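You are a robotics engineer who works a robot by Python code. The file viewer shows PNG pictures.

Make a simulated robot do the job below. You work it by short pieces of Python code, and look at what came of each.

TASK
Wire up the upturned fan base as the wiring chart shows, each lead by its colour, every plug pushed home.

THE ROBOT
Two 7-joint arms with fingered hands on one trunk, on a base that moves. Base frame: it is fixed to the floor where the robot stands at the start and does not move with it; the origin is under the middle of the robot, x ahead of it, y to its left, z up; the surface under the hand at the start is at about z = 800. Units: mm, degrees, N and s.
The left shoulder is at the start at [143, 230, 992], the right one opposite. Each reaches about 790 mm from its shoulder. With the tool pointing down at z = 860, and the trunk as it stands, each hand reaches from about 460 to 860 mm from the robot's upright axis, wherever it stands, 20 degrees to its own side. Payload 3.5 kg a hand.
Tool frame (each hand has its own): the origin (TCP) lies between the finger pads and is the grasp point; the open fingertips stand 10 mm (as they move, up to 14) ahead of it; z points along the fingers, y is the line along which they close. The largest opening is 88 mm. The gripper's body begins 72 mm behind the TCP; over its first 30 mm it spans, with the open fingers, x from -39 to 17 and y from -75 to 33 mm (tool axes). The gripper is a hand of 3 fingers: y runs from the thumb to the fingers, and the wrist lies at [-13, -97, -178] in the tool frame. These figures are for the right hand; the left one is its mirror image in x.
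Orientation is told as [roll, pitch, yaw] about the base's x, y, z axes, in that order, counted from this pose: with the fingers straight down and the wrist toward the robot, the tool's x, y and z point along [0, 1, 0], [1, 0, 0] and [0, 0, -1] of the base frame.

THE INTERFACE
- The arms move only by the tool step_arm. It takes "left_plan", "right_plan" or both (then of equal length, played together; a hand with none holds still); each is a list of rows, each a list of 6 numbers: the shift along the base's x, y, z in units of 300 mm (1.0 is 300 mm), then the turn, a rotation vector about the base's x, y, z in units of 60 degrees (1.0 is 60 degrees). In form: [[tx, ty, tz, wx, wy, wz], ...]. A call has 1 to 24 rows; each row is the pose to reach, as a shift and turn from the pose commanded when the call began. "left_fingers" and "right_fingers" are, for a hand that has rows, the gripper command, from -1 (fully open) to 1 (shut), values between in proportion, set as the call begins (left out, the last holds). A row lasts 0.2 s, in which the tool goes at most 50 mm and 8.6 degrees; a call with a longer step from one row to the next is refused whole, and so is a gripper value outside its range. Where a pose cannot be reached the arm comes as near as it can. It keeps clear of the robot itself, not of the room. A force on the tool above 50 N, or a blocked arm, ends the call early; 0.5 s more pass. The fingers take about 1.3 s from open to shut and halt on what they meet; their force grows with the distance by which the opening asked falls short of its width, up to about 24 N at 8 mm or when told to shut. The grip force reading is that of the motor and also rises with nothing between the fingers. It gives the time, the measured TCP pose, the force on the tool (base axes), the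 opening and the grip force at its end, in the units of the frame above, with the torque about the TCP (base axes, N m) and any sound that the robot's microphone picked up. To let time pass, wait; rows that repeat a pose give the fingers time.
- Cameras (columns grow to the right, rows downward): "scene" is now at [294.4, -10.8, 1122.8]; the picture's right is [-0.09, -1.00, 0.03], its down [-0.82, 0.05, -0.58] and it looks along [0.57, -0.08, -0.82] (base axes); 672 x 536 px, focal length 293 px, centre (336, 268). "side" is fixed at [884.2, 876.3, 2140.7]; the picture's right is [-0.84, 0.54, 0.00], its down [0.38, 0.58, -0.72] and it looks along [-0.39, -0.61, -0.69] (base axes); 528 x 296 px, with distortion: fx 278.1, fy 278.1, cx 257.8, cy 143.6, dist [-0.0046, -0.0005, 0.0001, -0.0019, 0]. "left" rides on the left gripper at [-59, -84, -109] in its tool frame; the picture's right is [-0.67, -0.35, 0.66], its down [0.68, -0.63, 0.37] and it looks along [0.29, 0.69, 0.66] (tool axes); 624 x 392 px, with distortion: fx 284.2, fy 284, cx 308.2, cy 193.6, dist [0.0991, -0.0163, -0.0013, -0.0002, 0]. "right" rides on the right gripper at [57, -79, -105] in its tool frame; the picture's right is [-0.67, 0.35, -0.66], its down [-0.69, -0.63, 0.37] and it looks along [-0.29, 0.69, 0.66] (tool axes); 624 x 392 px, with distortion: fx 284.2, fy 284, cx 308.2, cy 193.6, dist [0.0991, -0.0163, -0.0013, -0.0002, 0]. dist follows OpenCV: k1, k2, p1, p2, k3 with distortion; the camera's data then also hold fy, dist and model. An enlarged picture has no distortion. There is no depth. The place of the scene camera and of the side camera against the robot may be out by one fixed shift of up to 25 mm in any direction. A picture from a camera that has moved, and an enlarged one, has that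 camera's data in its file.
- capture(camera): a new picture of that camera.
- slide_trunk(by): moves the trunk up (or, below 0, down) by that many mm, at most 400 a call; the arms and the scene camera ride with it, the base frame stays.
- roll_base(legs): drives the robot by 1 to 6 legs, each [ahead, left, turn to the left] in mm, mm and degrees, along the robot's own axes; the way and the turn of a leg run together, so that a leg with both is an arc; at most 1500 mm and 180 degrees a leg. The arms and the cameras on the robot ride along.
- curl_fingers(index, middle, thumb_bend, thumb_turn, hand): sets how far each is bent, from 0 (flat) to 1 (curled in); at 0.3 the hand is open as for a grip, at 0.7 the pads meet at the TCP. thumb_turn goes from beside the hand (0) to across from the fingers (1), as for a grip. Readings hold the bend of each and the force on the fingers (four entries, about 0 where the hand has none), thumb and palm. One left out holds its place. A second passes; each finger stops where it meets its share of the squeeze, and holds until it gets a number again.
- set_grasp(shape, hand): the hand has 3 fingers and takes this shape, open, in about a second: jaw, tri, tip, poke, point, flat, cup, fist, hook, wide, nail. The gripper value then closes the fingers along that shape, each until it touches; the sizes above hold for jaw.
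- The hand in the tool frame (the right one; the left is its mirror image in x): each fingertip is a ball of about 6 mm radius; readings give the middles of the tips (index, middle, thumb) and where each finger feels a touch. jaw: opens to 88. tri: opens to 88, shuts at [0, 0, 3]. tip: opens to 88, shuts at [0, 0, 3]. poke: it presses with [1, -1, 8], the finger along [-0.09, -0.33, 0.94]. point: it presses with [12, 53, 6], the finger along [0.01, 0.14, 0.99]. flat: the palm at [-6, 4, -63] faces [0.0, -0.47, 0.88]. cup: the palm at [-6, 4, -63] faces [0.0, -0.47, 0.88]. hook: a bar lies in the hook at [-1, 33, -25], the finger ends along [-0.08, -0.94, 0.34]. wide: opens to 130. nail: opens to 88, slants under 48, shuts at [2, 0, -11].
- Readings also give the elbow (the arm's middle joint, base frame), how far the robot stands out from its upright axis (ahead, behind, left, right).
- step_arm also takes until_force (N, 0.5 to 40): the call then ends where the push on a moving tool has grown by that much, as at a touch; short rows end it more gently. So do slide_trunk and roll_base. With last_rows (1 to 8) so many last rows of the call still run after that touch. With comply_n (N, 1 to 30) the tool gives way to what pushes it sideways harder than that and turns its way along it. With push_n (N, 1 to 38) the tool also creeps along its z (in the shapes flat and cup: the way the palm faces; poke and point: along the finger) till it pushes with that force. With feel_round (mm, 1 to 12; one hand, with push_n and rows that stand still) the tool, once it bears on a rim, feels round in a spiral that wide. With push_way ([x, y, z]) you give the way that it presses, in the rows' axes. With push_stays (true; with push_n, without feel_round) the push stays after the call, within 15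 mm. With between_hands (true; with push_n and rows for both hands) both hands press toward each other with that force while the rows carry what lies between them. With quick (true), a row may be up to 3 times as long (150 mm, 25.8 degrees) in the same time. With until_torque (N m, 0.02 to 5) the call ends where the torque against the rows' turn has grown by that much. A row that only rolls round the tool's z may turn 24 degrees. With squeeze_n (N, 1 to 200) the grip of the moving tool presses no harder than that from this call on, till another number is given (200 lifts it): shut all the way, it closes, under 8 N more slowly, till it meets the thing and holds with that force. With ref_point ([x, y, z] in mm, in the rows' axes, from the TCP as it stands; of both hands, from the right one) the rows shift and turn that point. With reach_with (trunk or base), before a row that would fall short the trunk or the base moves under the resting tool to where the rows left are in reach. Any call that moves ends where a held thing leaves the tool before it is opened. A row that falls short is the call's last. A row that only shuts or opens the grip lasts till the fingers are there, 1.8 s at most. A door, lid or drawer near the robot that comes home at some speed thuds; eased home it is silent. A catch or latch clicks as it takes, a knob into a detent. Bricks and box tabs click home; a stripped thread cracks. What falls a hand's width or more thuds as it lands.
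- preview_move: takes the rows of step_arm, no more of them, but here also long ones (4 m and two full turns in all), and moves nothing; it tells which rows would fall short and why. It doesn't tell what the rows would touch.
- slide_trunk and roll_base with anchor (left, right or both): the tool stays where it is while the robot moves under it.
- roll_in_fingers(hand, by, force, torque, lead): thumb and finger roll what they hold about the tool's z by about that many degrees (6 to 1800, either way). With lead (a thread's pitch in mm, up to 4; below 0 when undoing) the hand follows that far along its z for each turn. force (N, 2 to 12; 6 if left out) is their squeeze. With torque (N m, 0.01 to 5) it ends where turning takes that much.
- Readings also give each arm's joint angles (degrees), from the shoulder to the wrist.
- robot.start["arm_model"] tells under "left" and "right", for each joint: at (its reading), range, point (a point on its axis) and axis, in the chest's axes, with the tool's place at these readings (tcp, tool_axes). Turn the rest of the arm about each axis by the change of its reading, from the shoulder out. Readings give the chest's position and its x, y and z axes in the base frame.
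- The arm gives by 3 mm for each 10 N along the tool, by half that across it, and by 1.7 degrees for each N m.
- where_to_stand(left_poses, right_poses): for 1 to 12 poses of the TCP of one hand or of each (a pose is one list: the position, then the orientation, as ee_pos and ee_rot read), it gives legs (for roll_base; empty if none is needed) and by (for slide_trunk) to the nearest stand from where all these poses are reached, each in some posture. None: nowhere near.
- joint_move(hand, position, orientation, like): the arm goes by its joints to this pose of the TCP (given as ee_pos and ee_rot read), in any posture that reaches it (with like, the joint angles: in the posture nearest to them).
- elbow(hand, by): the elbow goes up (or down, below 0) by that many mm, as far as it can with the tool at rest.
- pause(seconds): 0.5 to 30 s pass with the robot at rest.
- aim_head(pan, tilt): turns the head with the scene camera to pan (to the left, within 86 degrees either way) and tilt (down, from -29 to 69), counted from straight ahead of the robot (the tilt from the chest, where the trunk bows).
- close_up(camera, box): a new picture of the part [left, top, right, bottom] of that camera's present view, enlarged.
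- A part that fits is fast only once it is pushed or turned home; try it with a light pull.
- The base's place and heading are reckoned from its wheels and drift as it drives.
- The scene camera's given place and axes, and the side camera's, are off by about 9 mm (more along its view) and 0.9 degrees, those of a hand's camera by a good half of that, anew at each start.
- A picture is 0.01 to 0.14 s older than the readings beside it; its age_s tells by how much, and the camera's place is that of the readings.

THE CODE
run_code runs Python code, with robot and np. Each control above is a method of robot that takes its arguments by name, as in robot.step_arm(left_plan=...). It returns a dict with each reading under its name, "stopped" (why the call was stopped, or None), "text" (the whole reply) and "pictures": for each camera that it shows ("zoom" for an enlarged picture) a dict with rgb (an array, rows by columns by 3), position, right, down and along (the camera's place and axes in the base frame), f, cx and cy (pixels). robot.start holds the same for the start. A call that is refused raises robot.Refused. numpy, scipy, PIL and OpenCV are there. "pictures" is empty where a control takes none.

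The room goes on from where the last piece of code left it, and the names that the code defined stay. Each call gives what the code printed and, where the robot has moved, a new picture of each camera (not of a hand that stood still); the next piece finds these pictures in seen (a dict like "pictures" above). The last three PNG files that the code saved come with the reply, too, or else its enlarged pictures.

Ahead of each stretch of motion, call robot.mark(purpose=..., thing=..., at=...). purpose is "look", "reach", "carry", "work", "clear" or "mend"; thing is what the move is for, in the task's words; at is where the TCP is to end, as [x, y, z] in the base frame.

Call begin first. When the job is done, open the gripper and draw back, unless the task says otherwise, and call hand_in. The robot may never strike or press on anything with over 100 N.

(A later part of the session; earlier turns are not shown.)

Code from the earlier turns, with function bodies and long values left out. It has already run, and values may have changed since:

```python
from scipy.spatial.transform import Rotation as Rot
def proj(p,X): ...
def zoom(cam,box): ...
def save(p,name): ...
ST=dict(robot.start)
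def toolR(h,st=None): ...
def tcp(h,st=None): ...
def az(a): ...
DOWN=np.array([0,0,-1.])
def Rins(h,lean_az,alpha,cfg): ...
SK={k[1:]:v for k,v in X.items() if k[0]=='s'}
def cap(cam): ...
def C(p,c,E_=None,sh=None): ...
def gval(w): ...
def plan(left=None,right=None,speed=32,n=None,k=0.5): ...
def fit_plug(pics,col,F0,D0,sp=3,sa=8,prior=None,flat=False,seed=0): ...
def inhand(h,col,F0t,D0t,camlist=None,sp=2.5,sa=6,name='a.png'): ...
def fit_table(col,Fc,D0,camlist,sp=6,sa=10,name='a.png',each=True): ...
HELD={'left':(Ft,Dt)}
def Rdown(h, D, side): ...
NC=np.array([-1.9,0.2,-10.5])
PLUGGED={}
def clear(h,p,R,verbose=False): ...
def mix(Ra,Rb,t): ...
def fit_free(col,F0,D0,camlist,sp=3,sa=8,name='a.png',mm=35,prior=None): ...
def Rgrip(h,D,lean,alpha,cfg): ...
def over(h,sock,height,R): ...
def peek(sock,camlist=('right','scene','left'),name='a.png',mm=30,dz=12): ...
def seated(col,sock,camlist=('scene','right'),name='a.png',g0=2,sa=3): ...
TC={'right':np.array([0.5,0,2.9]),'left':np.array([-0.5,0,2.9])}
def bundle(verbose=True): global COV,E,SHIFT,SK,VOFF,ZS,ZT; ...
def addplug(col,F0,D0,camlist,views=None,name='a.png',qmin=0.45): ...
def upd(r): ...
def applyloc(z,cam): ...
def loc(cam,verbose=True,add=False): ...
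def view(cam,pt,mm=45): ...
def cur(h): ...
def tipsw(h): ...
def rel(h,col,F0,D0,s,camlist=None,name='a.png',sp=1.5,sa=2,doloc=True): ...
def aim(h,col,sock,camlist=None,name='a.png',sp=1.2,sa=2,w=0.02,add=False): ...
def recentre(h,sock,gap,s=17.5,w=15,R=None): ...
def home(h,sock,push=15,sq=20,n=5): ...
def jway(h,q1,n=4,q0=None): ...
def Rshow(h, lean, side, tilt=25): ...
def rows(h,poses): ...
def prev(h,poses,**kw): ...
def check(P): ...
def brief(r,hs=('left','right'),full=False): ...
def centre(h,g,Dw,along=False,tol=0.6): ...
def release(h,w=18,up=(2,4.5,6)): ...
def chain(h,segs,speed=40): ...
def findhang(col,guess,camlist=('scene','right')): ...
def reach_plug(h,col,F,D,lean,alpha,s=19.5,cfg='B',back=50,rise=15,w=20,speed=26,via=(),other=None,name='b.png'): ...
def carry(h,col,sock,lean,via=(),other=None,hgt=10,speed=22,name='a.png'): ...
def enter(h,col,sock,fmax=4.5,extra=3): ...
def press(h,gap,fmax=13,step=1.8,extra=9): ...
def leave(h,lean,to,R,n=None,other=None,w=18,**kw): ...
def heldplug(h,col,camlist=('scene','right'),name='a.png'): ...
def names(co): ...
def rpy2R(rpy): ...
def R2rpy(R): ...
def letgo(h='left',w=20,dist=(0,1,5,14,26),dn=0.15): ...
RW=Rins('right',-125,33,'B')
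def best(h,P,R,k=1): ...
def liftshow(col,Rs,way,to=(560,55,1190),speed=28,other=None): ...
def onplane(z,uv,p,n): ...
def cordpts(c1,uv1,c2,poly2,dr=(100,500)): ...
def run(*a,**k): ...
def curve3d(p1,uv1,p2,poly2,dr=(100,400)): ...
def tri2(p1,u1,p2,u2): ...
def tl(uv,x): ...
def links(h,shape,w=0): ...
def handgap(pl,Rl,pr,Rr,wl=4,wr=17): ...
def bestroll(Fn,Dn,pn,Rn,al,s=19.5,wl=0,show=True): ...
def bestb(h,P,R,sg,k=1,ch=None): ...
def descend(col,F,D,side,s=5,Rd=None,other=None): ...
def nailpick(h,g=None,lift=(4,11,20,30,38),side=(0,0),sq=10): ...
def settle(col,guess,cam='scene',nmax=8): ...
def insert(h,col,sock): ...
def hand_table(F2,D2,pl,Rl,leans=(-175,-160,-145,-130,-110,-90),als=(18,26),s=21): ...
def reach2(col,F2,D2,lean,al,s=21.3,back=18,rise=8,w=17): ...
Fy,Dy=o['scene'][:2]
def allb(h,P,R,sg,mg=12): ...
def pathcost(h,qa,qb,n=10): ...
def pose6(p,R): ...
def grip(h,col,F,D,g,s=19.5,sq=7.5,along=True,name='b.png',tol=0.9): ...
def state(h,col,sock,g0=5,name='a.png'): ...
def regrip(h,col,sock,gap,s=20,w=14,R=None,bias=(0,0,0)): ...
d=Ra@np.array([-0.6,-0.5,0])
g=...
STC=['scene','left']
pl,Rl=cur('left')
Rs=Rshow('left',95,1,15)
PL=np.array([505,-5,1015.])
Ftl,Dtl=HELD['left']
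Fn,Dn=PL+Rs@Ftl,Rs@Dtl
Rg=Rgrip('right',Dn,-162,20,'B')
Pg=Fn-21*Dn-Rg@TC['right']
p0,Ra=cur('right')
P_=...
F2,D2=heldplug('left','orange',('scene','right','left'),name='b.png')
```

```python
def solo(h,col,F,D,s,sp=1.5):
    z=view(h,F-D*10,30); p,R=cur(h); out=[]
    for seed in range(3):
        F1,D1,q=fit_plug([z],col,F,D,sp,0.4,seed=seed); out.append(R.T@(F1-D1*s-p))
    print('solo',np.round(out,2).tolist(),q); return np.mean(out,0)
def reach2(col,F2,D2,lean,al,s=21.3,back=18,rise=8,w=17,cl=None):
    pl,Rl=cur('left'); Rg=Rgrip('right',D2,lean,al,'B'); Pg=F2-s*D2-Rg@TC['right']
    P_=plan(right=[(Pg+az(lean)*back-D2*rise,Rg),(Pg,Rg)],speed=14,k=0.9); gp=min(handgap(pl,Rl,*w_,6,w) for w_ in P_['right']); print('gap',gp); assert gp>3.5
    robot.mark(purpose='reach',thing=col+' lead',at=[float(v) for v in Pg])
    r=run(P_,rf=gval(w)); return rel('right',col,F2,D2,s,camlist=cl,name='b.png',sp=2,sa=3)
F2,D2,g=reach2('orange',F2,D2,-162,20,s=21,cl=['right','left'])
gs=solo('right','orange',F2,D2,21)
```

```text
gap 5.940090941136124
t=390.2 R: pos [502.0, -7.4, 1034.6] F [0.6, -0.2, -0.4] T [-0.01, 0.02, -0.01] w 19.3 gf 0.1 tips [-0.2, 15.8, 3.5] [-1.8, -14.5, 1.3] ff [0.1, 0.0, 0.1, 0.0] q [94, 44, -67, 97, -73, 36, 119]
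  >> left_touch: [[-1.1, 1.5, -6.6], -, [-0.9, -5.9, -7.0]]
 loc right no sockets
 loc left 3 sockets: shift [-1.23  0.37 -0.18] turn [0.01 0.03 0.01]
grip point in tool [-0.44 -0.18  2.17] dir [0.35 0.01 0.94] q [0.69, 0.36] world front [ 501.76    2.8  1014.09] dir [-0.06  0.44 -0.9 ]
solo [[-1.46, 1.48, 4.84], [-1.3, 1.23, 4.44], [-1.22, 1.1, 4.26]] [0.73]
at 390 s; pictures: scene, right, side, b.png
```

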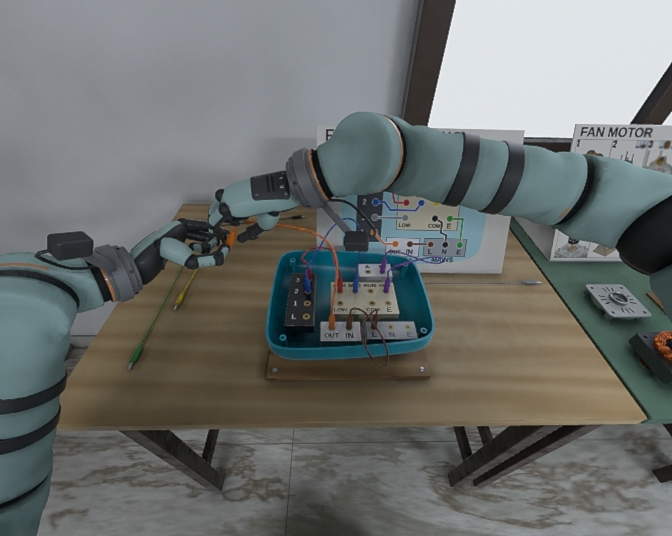

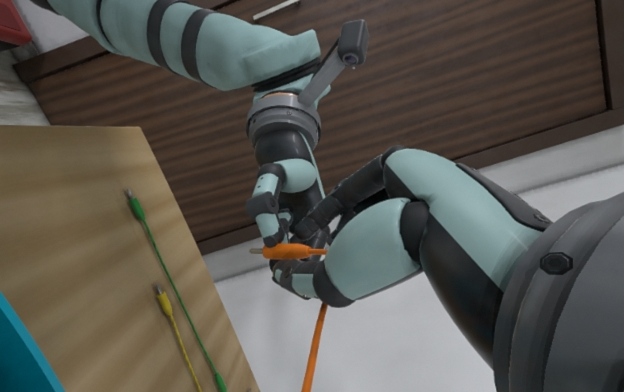

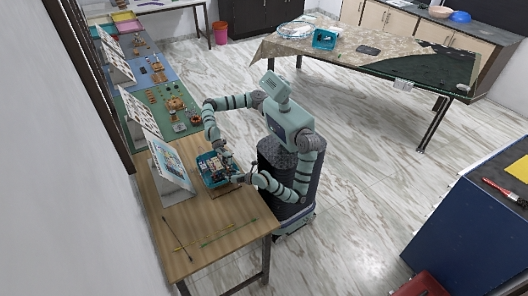

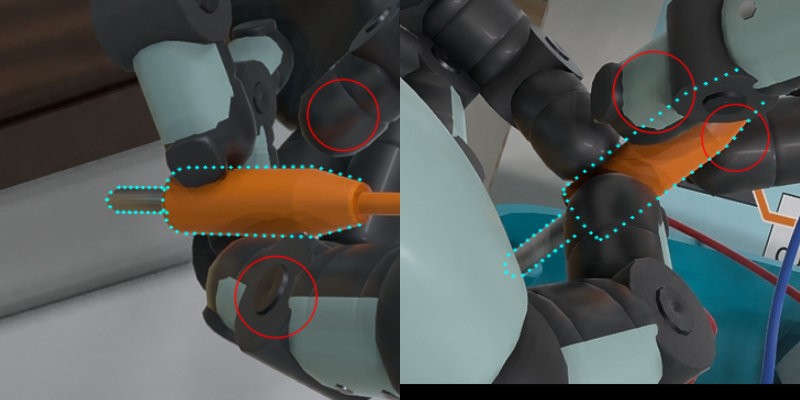

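```python
r=run({'right':[cur('right')]},rf=1,squeeze_n=7.5)
F2,D2,g=rel('right','orange',F2,D2,21,camlist=['right','left'],name='b.png',sp=1.5,sa=5); p,R=cur('right'); HELD['right']=(R.T@(F2-p),R.T@D2); Ft,Dt=HELD['right']; print(Ft+Dt*(2.9-Ft[2])/Dt[2],(Ft[2]-2.9)/Dt[2])
```

```text
t=391.7 R: pos [502.2, -7.6, 1034.4] F [-0.4, -0.1, 0.3] T [0.01, 0.02, 0.03] w 3.4 gf 7.8 tips [1.2, 7.0, 2.4] [-0.6, -10.3, 3.6] ff [7.3, 0.0, 7.6, 0.0] q [94, 44, -67, 97, -73, 35, 119]
  >> left_touch: [[-1.1, 2.1, -6.9], -, [-0.7, -6.0, -7.1]] | right_mean force: [-0.23, -0.67, 0.28] | right_touch: [[1.2, 3.0, 2.5], -, [-0.1, -5.3, 2.8]]
 loc right no sockets
 loc left 3 sockets: shift [-1.24  0.34 -0.16] turn [0.01 0.03 0.01]
grip point in tool [-0.44 -1.37  3.53] dir [ 0.35 -0.    0.94] q [0.58, 0.27] world front [ 502.71    2.06 1012.17] dir [-0.06  0.43 -0.9 ]
[-0.68 -1.37  2.9 ] 21.668395723545103
at 392 s; pictures: scene, right, side, b.png
```

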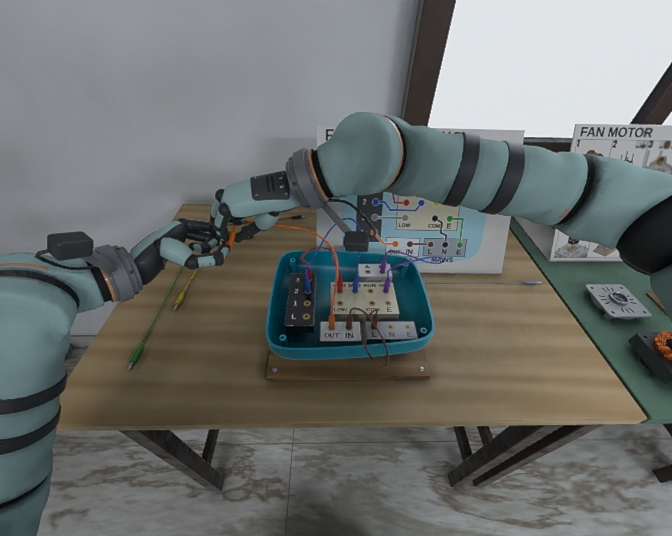

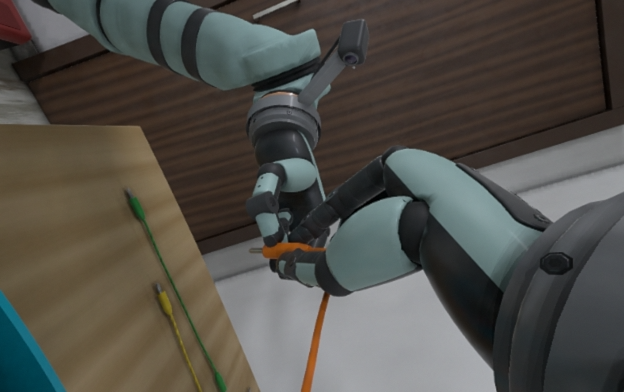

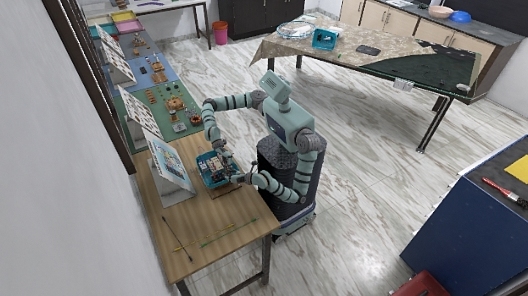

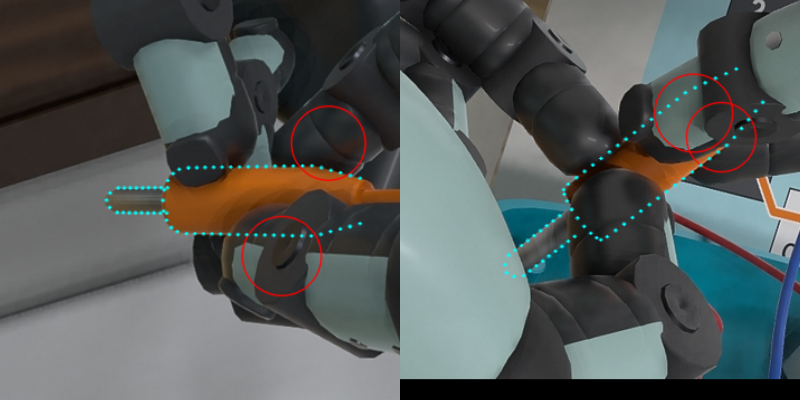

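```python
robot.mark(purpose='clear',thing='orange lead',at=[520.,120.,1050.])
letgo()
for c in('scene','left'): loc(c,False)
Ft,Dt=inhand('right','orange',*HELD['right'],['right','left','scene'],sp=1.5,sa=6); HELD['right']=(Ft,Dt); print('axis',Ft+Dt*(2.9-Ft[2])/Dt[2])
Rd=Rdown('left',Dy,1); Ph=Fy-5.5*Dy-Rd@NC
for z_ in(797,845,950): print(z_,bestb('left',[Ph[0],Ph[1],z_],Rd,1),bestb('left',[Ph[0],Ph[1],z_],Rd,-1))
Rg_=Rdown('left',az(177),1); print('green',bestb('left',[468,200,797],Rg_,1),bestb('left',[468,200,797],Rg_,-1))
Rg_=Rdown('left',az(177),-1); print('green-',bestb('left',[468,200,797],Rg_,1),bestb('left',[468,200,797],Rg_,-1))
```

```text
t=394.1 L: pos [503.6, 20.4, 1018.2] F [0.1, 0.7, 0.4] T [0.0, -0.01, -0.01] w 20.0 gf 0.2 tips [-2.2, 16.4, -10.3] [-2.0, -16.6, -11.4] ff [0.0, 0.1, 0.0, 0.0] q [28, 26, 7, 125, 85, -77, 86]
  >> right_touch: [[0.5, 3.4, 3.1], -, [-1.2, -5.3, 3.0]]
in hand: front [ 5.69 -1.47 22.84] dir [ 0.36 -0.08  0.93] alpha 21.2 q [0.5, 0.15, 0.62] | world tip [503.08   7.35 999.78] dir [-0.05  0.36 -0.93]
axis [-2.06  0.14  2.9 ]
797 [([99, 44, -112, 74, -131, 97, -72], 33)] [([50, 14, -7, 74, 39, -145, 145], 19)]
845 [([107, 47, -116, 78, -126, 98, -73], 31)] [([115, 41, -132, 78, 121, -86, 162], 10)]
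950 [([112, 54, -105, 82, -136, 118, -89], 28)] [([131, 44, -138, 82, 133, -90, 156], 9)]
green [([98, 61, -113, 107, -141, 104, -54], 23)] [([65, 62, -70, 107, 105, -137, -162], 10)]
green- [([41, 70, -38, 88, -93, 84, 75], 56)] [([29, 51, -8, 88, 125, -112, -41], 39)]
at 394 s; pictures: scene, left, side, a.png
```

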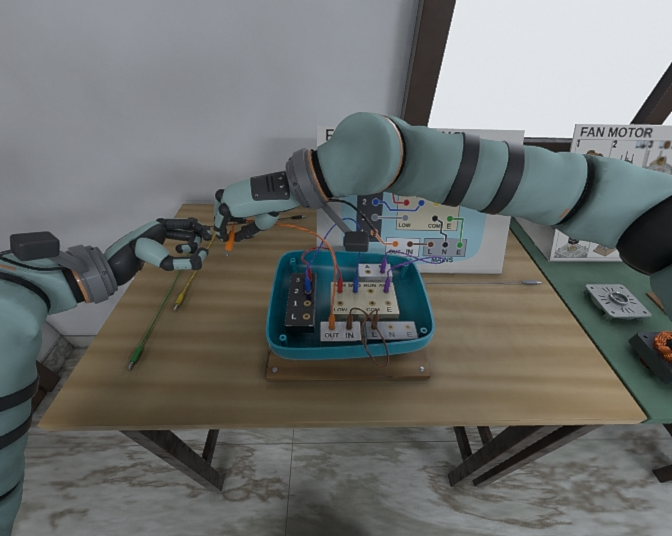

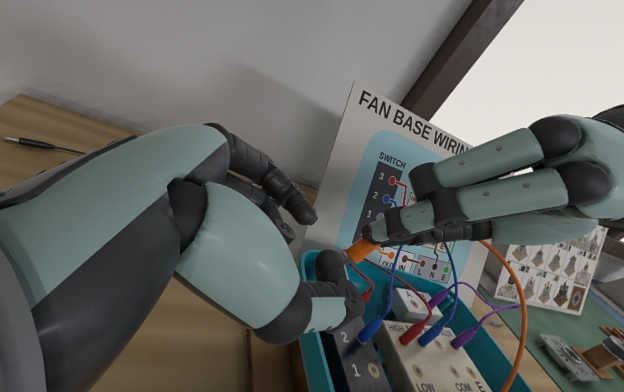

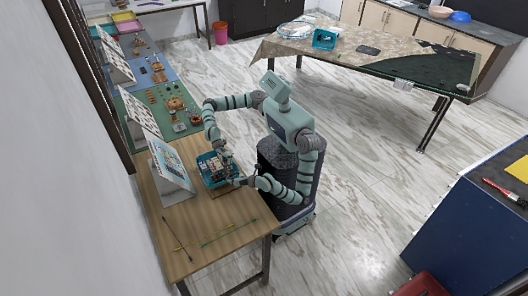

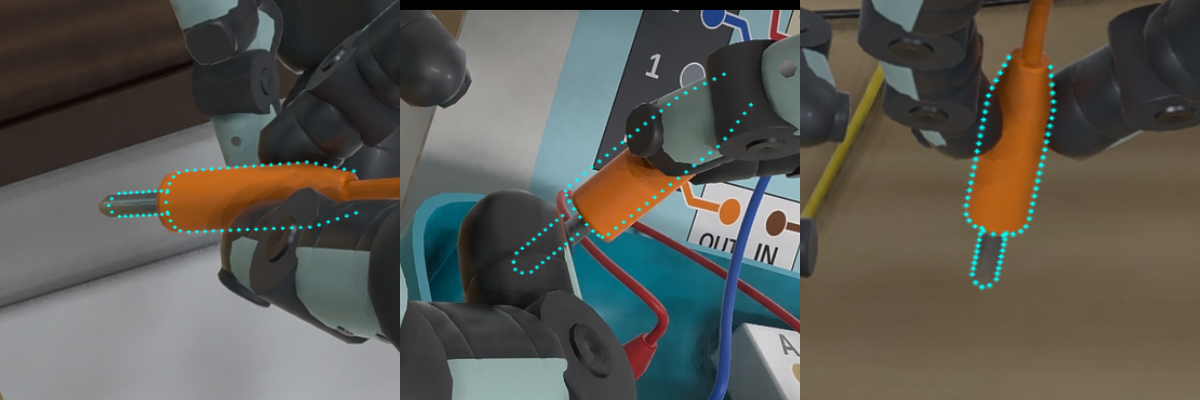

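```python
pl,Rl=cur('left')
def camsees(h,p,R,pt):
    p0,Ra=tcp(h),toolR(h); c=C(seen[h] if h in seen and np.linalg.norm(np.array(seen[h]['position'])-p0)<200 else cap(h),h); return proj(c,p0+Ra@(R.T@(np.array(pt)-p)))[0]
for dy in(0,-12):
    Rd=Rot.from_rotvec([0,0,np.radians(dy)]).as_matrix()@Rdown('left',Dy,1); Ph=Fy-5.5*Dy-Rd@NC; Ph[2]=830; Pt=Ph.copy(); Pt[2]=794
    Rm=mix(Rl,Rdown('left',az(90),1),0.3)
    print(dy,check({'left':chain('left',[[((485,50,1000),Rm)],[((570,140,900),mix(Rm,Rd,0.7)),(Ph,Rd),(Pt,Rd)]])}))
    Rg_=Rot.from_rotvec([0,0,np.radians(dy)]).as_matrix()@Rdown('left',az(177),1)
    print(' green',check({'left':chain('left',[[((485,50,1000),Rm)],[((480,170,900),mix(Rm,Rg_,0.7)),((470,200,830),Rg_),((470,200,794),Rg_)]])}))
for t in(0,0.15,0.3):
    for P_ in([485,50,1000],[470,40,980]): print(t,P_,camsees('left',np.array(P_,float),mix(Rl,Rdown('left',az(90),1),t),SK['SL']+[0,0,15]))
```

```text
0 every row is in reach
 green left hand would fall short: row 10, 11, 12, 13, 14 (row 10: joint 7 at its end (1 is at the shoulder); short by 4.0 mm and 2.0 degrees; another posture of the arm reaches the last pose; with reach_with the robot looks for a place from which the rows are in reach)
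-12 every row is in reach
 green left hand would fall short: row 11, 12, 13 (row 11: joint 7 at its end (1 is at the shoulder); short by 14.0 mm and 5.0 degrees; another posture of the arm reaches the last pose; with reach_with the robot looks for a place from which the rows are in reach)
0 [485, 50, 1000] [426.98 358.36]
0 [470, 40, 980] [423.51 325.75]
0.15 [485, 50, 1000] [461.63 335.27]
0.15 [470, 40, 980] [453.64 303.77]
0.3 [485, 50, 1000] [496.42 309.69]
0.3 [470, 40, 980] [483.4  279.06]
at 394 s; pictures: scene, side
```

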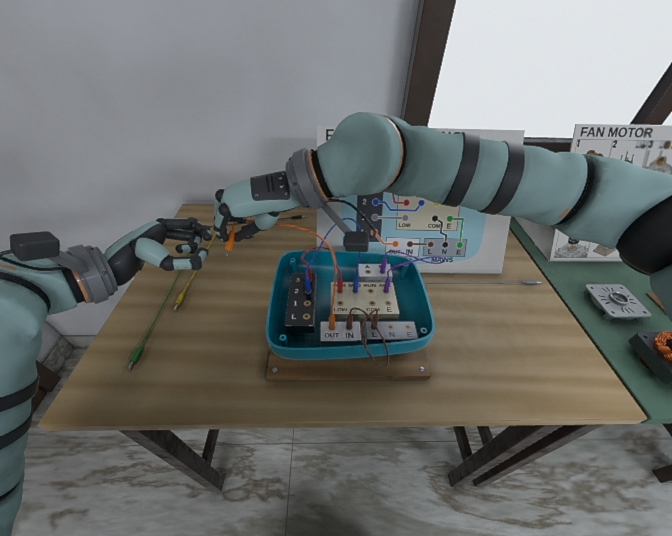

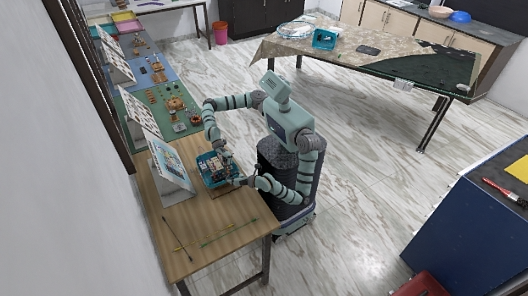

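```python
Rm=mix(Rl,Rdown('left',az(90),1),0.25)
def aim3(h,col,sock,**k): return aim(h,col,sock,camlist=[h]+[c for c in STC if c!=h],**k)
T,Dd=carry('right','orange','SL',-145,via=[(450,-50,1030),(440,-85,1005)],other={'left':[((490,50,985),Rm)]},speed=22)
T,Dd=aim3('right','orange','SL',sp=1.2,sa=3,name='b.png')
```

```text
t=396.6 L: pos [490.0, 48.7, 984.6] F [0.1, -0.7, 0.6] T [0.01, 0.01, 0.03] w 20.0 gf 0.2 tips [-2.2, 16.4, -10.3] [-2.0, -16.6, -11.4] ff [0.0, 0.1, 0.1, 0.1] q [28, 37, 6, 128, 87, -86, 86]
 R: pos [468.3, -97.2, 948.3] F [-1.3, 0.1, 0.0] T [0.0, -0.05, -0.04] w 4.0 gf 7.4 tips [1.2, 7.0, 2.4] [-2.2, -8.4, 1.4] ff [7.8, 0.0, 7.7, 0.0] q [93, 51, -74, 102, -75, 57, 93]
  >> right_touch: [[0.6, 3.8, 3.1], -, [-0.6, -5.2, 2.9]]
 loc right 3 sockets: shift [ 0.02 -0.23  0.18] turn [ 0.02 -0.01 -0.02]
 loc scene 6 sockets: shift [ 0.17 -0.02 -0.69] turn [0.01 0.06 0.02]
tip - socket [ 0.68 -0.15 11.21] dir [-0.01 -0.03 -1.  ] tilt 1.8 q [0.66, 0.44] in hand [ 7.09 -0.47 22.  ] [ 0.38 -0.1   0.92]
 loc right 3 sockets: shift [ 0.02 -0.23  0.18] turn [ 0.01 -0.01 -0.02]
 loc scene 6 sockets: shift [ 0.17 -0.02 -0.69] turn [0.01 0.06 0.02]
 loc left 3 sockets: shift [-0.56  0.43 -0.92] turn [0.04 0.03 0.04]
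tip - socket [ 0.8  -0.3  11.52] dir [ 0.02 -0.03 -1.  ] tilt 2.1 q [0.37, 0.42, 0.62] in hand [ 7.3  -0.43 21.61] [ 0.36 -0.11  0.93]
at 397 s; pictures: scene, right, left, side, a.png, b.png
```

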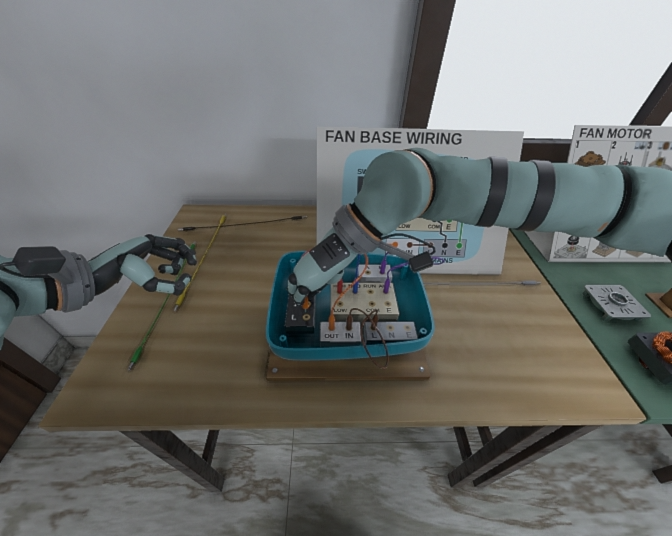

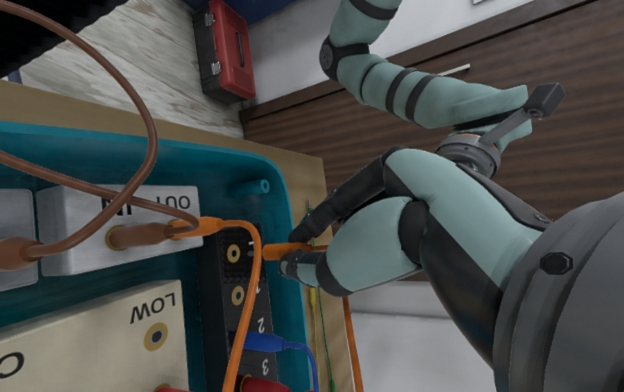

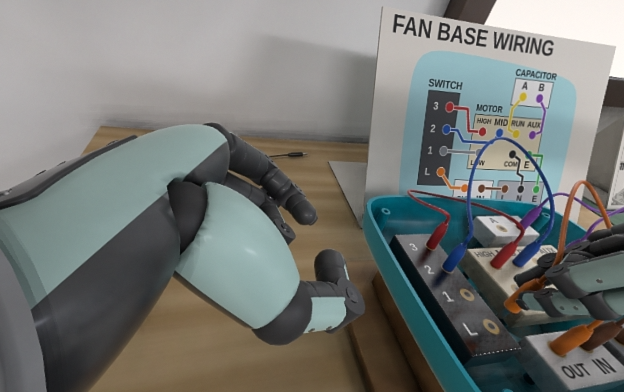

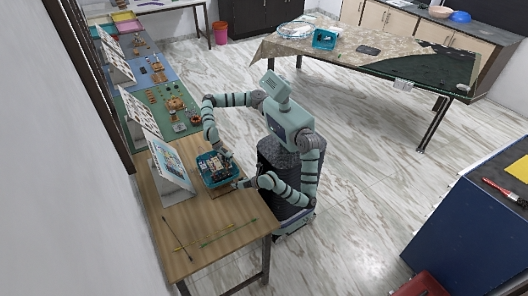

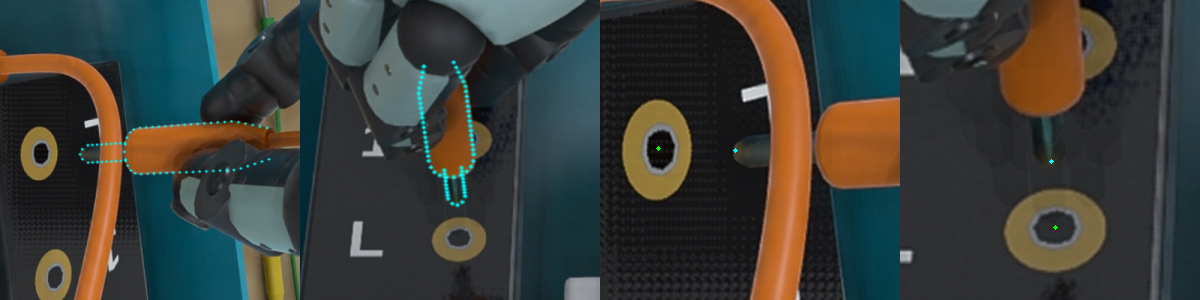

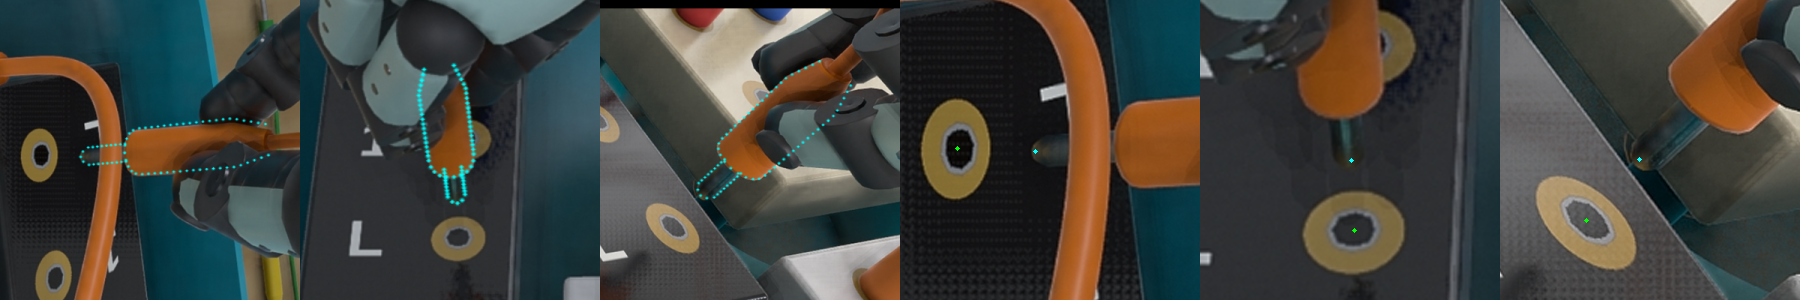

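```python
def press(h,gap,fmax=14,step=1.8,extra=8,sq=9.5):
    p0,Ra=cur(h); kw={h[0]+'f':1,'squeeze_n':sq} if sq else {}
    return run({h:[(p0+[0,0,-s],Ra) for s in np.r_[0.5,np.arange(step,gap+extra+0.1,step)]]},until_force=fmax,**kw)
print(insert('right','orange','SL'))
```

```text
t=399.4 R: pos [466.9, -97.5, 927.3] F [0.2, -0.1, 1.5] T [-0.01, -0.04, 0.03] w 2.9 gf 7.2 tips [1.2, 7.0, 2.4] [-2.1, -8.9, 2.7] ff [7.9, 0.1, 8.3, 0.0] q [90, 50, -74, 102, -74, 55, 91]
  >> right_touch: [[1.3, 3.6, 3.2], -, [-1.2, -5.4, 2.6]] | stopped in row 12 (right hand): the force on the tool changed by as much as was asked; the commanded pose now 
SL gap 5.4 side [-0.25 -0.22] tilt 1.5 | axis in pinch [0.71 1.5 ] s 18.3 [0.42, 0.31, 0.58]
t=401.3 R: pos [466.1, -99.1, 918.2] F [2.0, 0.4, 12.6] T [0.04, 0.03, 0.0] w 3.0 gf 9.0 tips [3.1, 7.5, 3.8] [-2.9, -8.0, 1.8] ff [10.0, 0.1, 11.4, 0.0] q [89, 50, -75, 101, -74, 54, 90]
  >> right_touch: [[0.7, 4.6, 4.2], -, [-1.7, -3.7, 1.3]] | heard: snap
SL gap 0.4 side [-0.36  0.24] tilt 3.8 | axis in pinch [-0.57  1.05] s 15.5 [0.43, 0.13, 0.45]
True
at 401 s; pictures: scene, right, side, a.png
```

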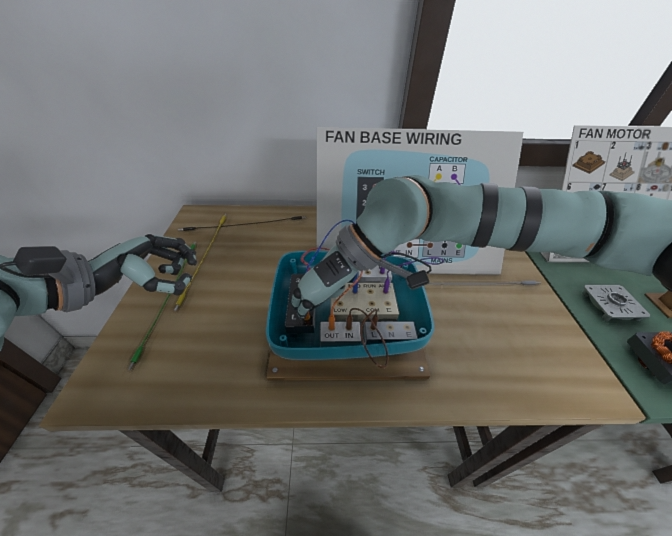

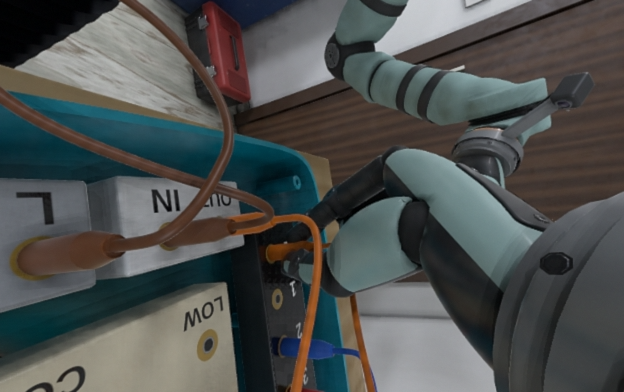

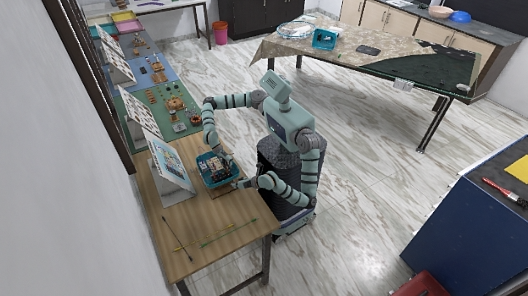

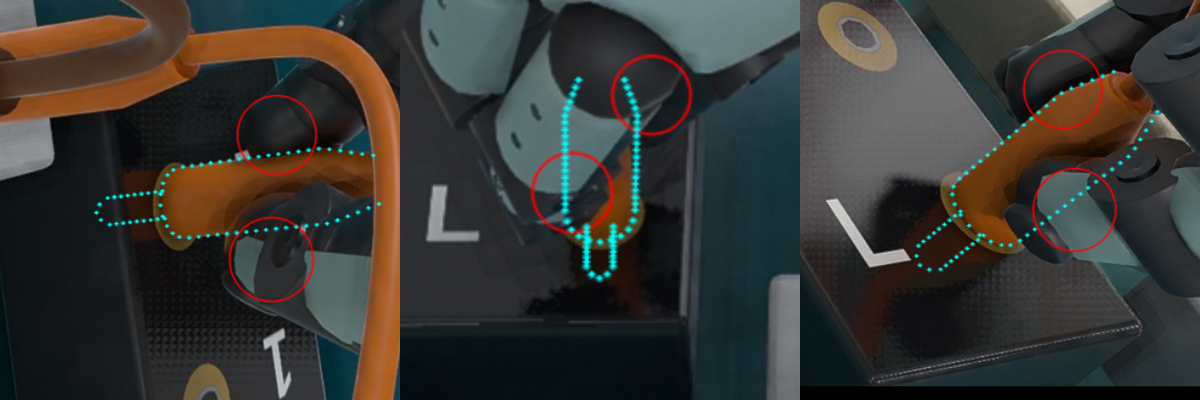

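```python
PW=np.array([470,-135,1050.])
robot.mark(purpose='clear',thing='orange lead',at=[float(v) for v in PW])
release('right',16); HELD.pop('right',None); p0,Ra=cur('right'); pl,Rl=cur('left')
Rd=Rot.from_rotvec([0,0,np.radians(-3)]).as_matrix()@Rdown('left',Dy,1); Ph=Fy-5.5*Dy-Rd@NC; Ph[2]=830
robot.mark(purpose='reach',thing='yellow lead',at=[float(Ph[0]),float(Ph[1]),796.])
P_=plan(right=[(p0+az(-145)*20+[0,0,26],Ra),(p0+[-25,-18,85],Ra),(PW,RW)],left=[((570,140,900),mix(Rl,Rd,0.7)),(Ph+[0,0,12],Rd),(Ph,Rd)],speed=28,k=0.8)
r=run(P_,rf=gval(20),lf=gval(19))
o=fit_table('yellow',Fy,Dy,['left','scene'],sp=3,sa=5)
save(zoom('scene',[250,215,450,375]),'b.png')
```

```text
t=406.3 L: pos [587.3, 165.7, 830.5] F [0.8, -0.8, 0.0] T [0.02, -0.01, -0.01] w 20.0 gf 0.1 tips [-2.2, 16.4, -10.3] [-2.0, -16.6, -11.4] ff [0.1, 0.0, 0.0, 0.1] q [92, 51, -92, 82, 105, -116, 173]
 R: pos [470.0, -134.5, 1048.8] F [0.3, -0.1, 0.0] T [-0.03, 0.0, 0.02] w 21.2 gf 0.1 tips [-0.5, 15.9, 3.0] [0.3, -16.2, 2.4] ff [0.0, 0.1, 0.0, 0.1] q [97, 58, -65, 99, -67, 77, 60]
yellow left [585.8  164.82 804.49] az 173.7 [0.92]
yellow scene [586.49 165.76 804.49] az 173.9 [0.57]
at 406 s; pictures: scene, right, left, side, a.png, b.png
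```

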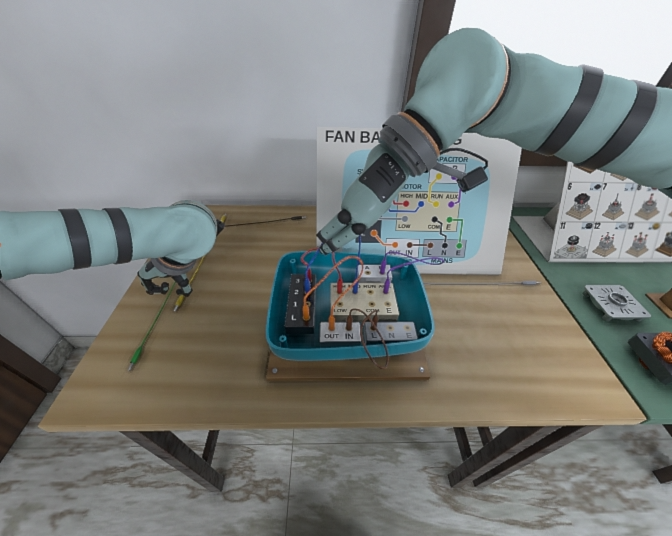

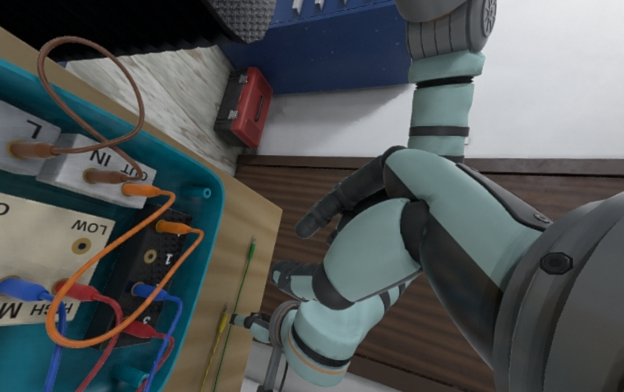

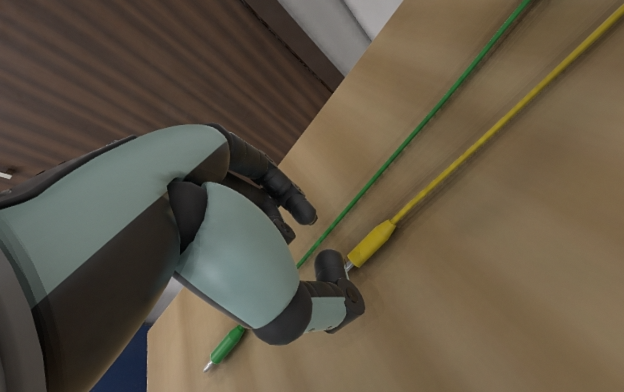

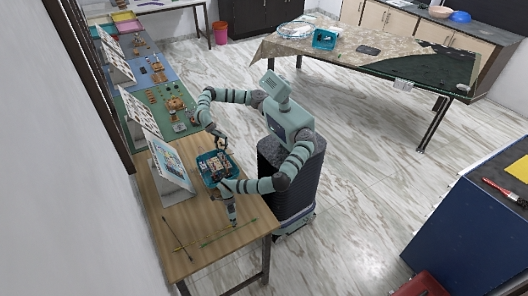

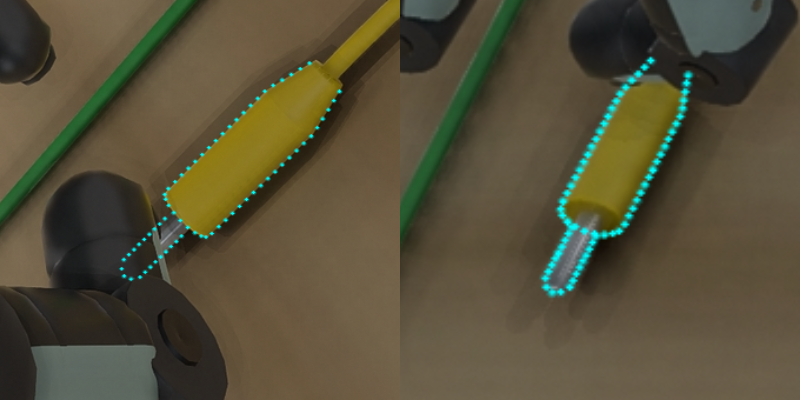

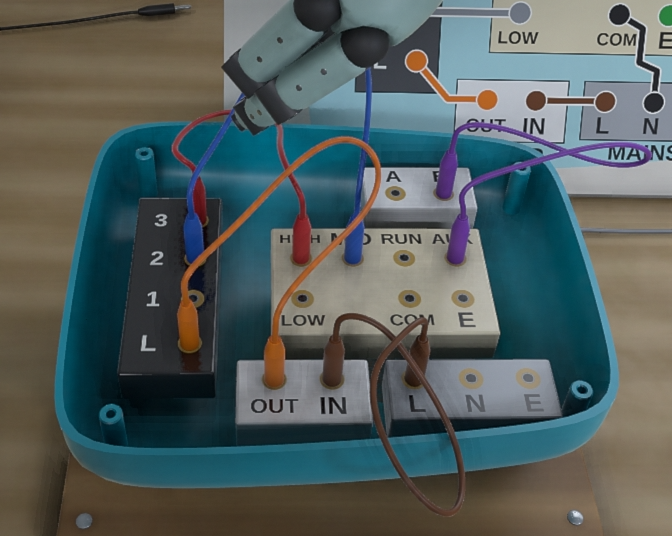

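```python
F=o['left'][0]; D=az(173.7); Rd=Rot.from_rotvec([0,0,np.radians(-5)]).as_matrix()@Rdown('left',D,1)
g=descend('yellow',F,D,1,s=5.5,Rd=Rd); print(ST['left_joint angles'],ST['left_ee_rot'],R2rpy(Rd))
```

```text
yellow left [586.32 163.31 804.49] az 173.5 [0.93]
grip pt in tool [-2.26 -0.68 -8.89] tips [[-1.4, 15.6, -10.5], [7.3, -2.7, -40.4], [-2.0, -16.6, -11.4]] [589.7, 163.8, 795.6]
[87.8, 48.3, -92.0, 79.6, 99.8, -111.5, 170.7] [0.0, -0.1, 79.0] [ 0.   0.  78.7]
at 407 s; pictures: scene, left, side, b.png
```

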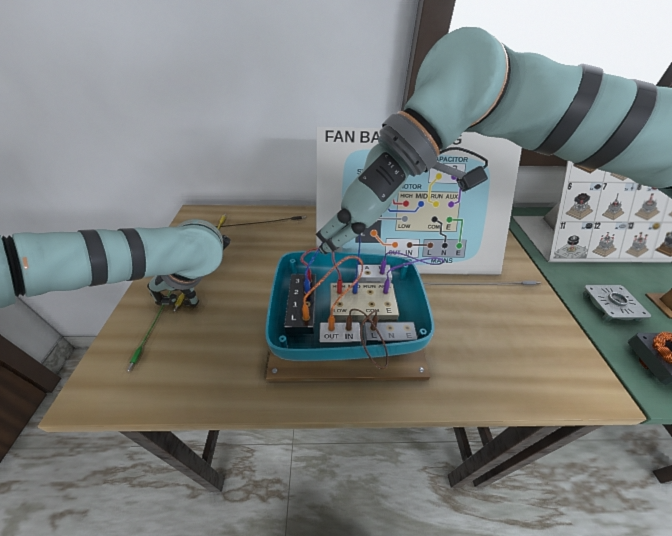

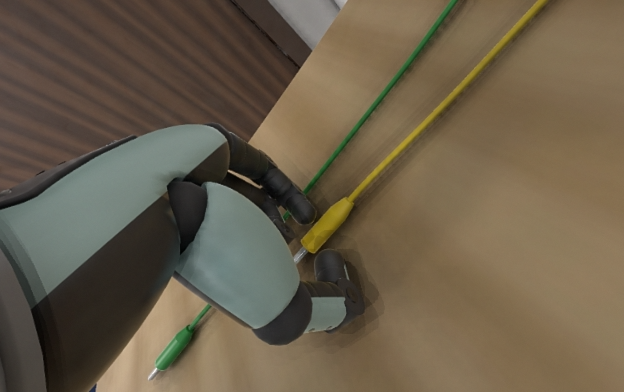

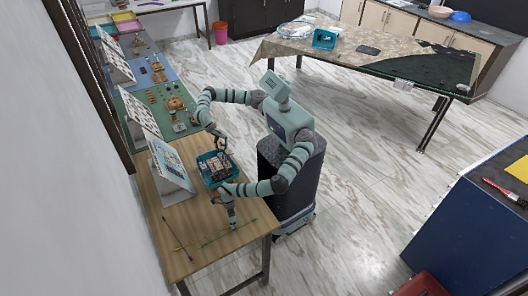

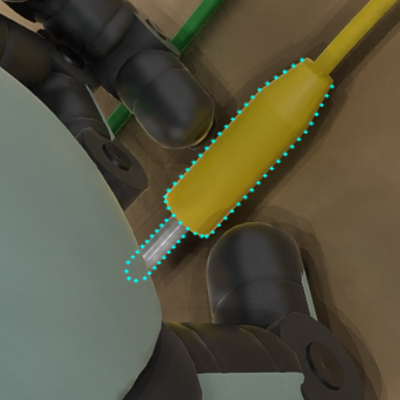

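```python
robot.mark(purpose='carry',thing='yellow lead',at=[500.,40.,1190.])
r=nailpick('left',g,side=(4,0),sq=8)
Ft,Dt=inhand('left','yellow',np.array([3,-1.5,-8.5]),np.array([1,0,0.]),['left','scene'],sp=2,sa=8); HELD['left']=(Ft,Dt)
for sock,al,ls in(('A',33,(-90,-105,-120,-135)),('RUN',33,(-90,-105,-120,-135)),('RUN',20,(-90,-105,-120,-135)),('A',20,(-105,-120,-135))):
    print(sock,al,[(lean,clear('right',SK[sock]+[0,0,18],Rins('right',lean,al,'B')),[b[1] for b in best('right',SK[sock]+[0,0,18],Rins('right',lean,al,'B'))]) for lean in ls])
```

```text
t=407.9 L: pos [589.6, 163.5, 796.2] F [-0.7, 0.4, 3.1] T [0.01, -0.02, -0.01] w 20.4 gf 0.1 tips [-1.4, 15.6, -10.5] [-2.0, -16.6, -11.4] ff [2.4, 0.0, 0.0, 0.0] q [88, 48, -92, 79, 100, -111, 170]
  >> left_mean force: [-0.41, 0.49, 1.07] | left_touch: [[-4.8, 13.3, -5.0], -, -]
t=409.0 L: pos [590.0, 163.5, 796.1] F [0.6, 1.1, 2.0] T [0.0, -0.01, 0.03] w 6.8 gf 5.6 tips [-2.7, 7.6, -11.2] [-2.5, -12.0, -11.4] ff [3.1, 0.0, 2.2, 0.0] q [88, 48, -92, 79, 100, -111, 170]
  >> left_mean force: [0.06, 0.38, 3.57] | left_touch: [[-3.8, 5.7, -7.6], -, [-0.9, -7.3, -11.0]]
t=410.4 L: pos [592.7, 162.9, 830.8] F [0.0, 0.0, 0.5] T [0.0, -0.01, -0.02] w 3.6 gf 8.2 tips [-4.2, 6.4, -10.2] [-2.7, -9.8, -12.4] ff [6.4, 0.0, 6.0, 0.1] q [92, 50, -92, 82, 104, -115, 171]
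  >> left_touch: [[-2.4, 1.3, -10.1], -, [-2.7, -6.3, -9.4]]
in hand: front [  4.2   -1.01 -10.8 ] dir [ 1.    0.07 -0.02] alpha 91.2 q [0.39, 0.45] | world tip [574.82 166.24 841.87] dir [-0.97  0.25  0.02]
A 33 [(-90, (17.5, 'plugs', 'finger'), [34]), (-105, (13.8, 'plugs', 'finger'), [53]), (-120, (15.5, 'plugs', 'finger'), [67]), (-135, (13.0, 'plugs', 'thumb'), [63])]
RUN 33 [(-90, (2.2, 'plugs', 'thumb'), [51]), (-105, (6.2, 'plugs', 'thumb'), [66]), (-120, (15.3, 'plugs', 'thumb'), [59]), (-135, (13.0, 'plugs', 'thumb'), [49])]
RUN 20 [(-90, (9.2, 'plugs', 'thumb'), [48]), (-105, (8.7, 'plugs', 'thumb'), [57]), (-120, (13.8, 'plugs', 'thumb'), [64]), (-135, (15.7, 'plugs', 'thumb'), [57])]
A 20 [(-105, (21.9, 'plugs', 'finger'), [46]), (-120, (20.1, 'plugs', 'thumb'), [58]), (-135, (15.7, 'plugs', 'thumb'), [70])]
at 410 s; pictures: scene, left, side, a.png
```

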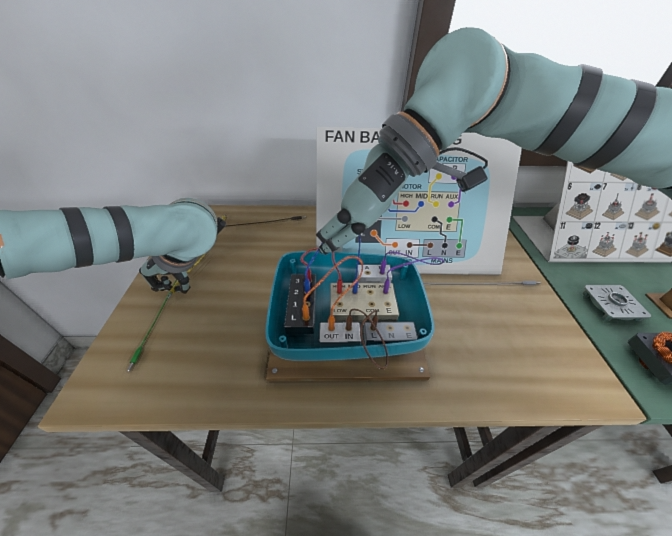

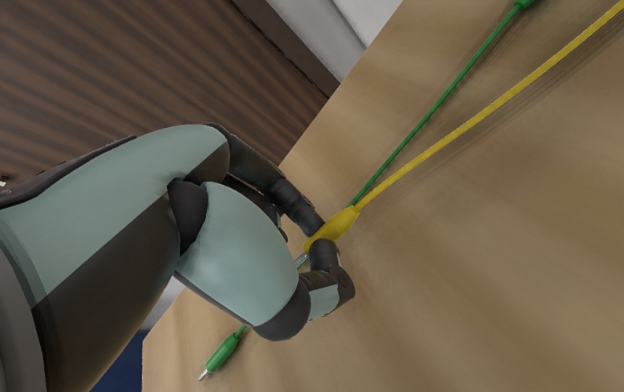

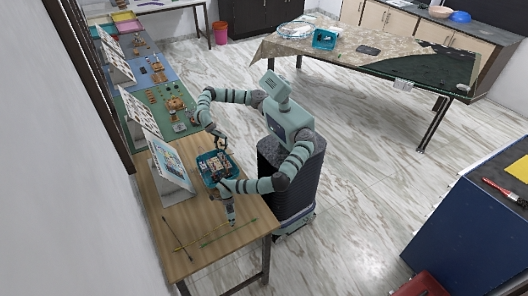

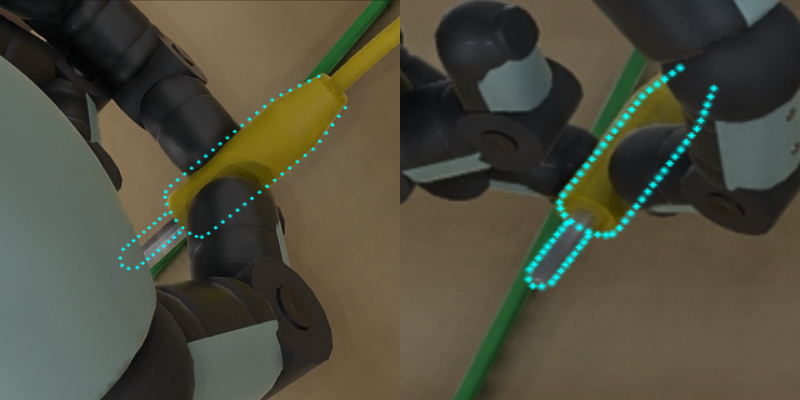

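```python
Rs=Rshow('left',93,1,15)
r=liftshow('yellow',Rs,[((605,150,895),0.2),((600,120,1000),0.6),((560,80,1110),1.0)],to=(505,40,1190),speed=25)
settle('yellow',np.array([510,10,983.]))
hp=findhang('yellow',np.array([510,10,983.])); print(hp)
```

```text
t=416.4 L: pos [505.8, 40.2, 1189.5] F [0.1, -0.4, -0.8] T [-0.02, 0.0, 0.01] w 1.7 gf 8.0 tips [-2.8, 5.1, -11.3] [-2.2, -10.7, -10.9] ff [6.5, 0.0, 6.8, 0.1] q [78, 96, -47, 121, 117, -22, 84]
  >> left_touch: [[0.5, 1.4, -6.0], -, [-0.4, -6.3, -6.9]]
[238. 249.] [ 2.25 10.74]
[239. 262.] [0.11 2.33]
[239. 263.] [0.04 0.16]
  scene expected [229.1  262.89] found [238.94 262.6 ]
  right expected [288.68 289.86] found [272.72 294.11]
(array([517.31,  -1.52, 973.2 ]), [np.float64(2.2202929136410967), np.float64(2.2202929136412215)])
at 421 s; pictures: scene, left, side
```

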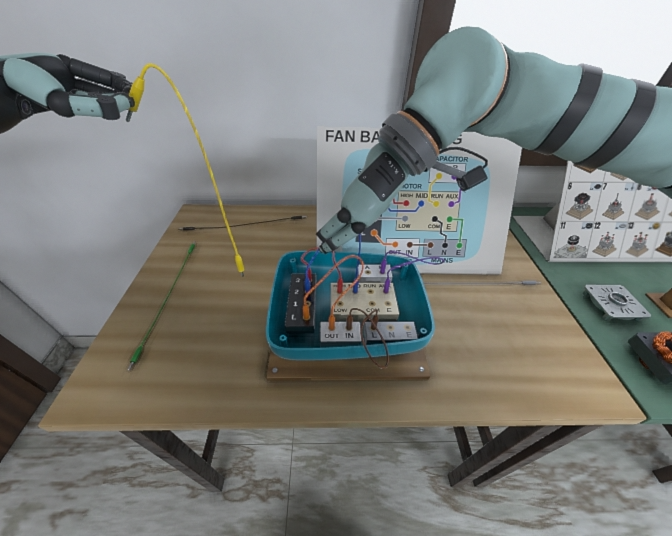

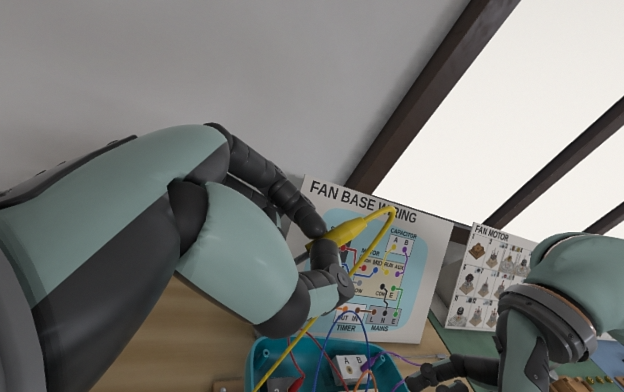

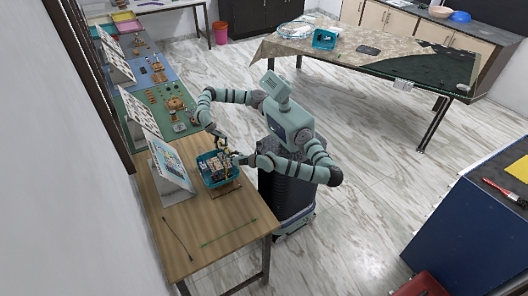

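```python
F2,D2=heldplug('left','yellow',('scene','left'),name='c.png'); Ft,Dt=HELD['left']; print('axis at x=-2.3',Ft+Dt*(-2.3-Ft[0])/Dt[0])
for c in('scene','right'): loc(c,False)
F,D=fit_free('yellow',hp[0]+[-2,0,-8],DOWN,['scene','right'],sp=5,sa=6)
```

```text
yellow front [ 500.95   48.95 1187.22] dir [-0.01  0.62 -0.79] tilt 38.0 [0.84, 0.27]
in left [ 5.09 -3.3  -9.08] [ 0.92  0.02 -0.39]
axis at x=-2.3 [-2.3  -3.44 -5.97]
yellow front [516.96  -1.25 960.13] dir [ 0.01  0.02 -1.  ] tilt 1.2 [0.92, 1.01]
at 421 s; pictures: c.png, a.png
```

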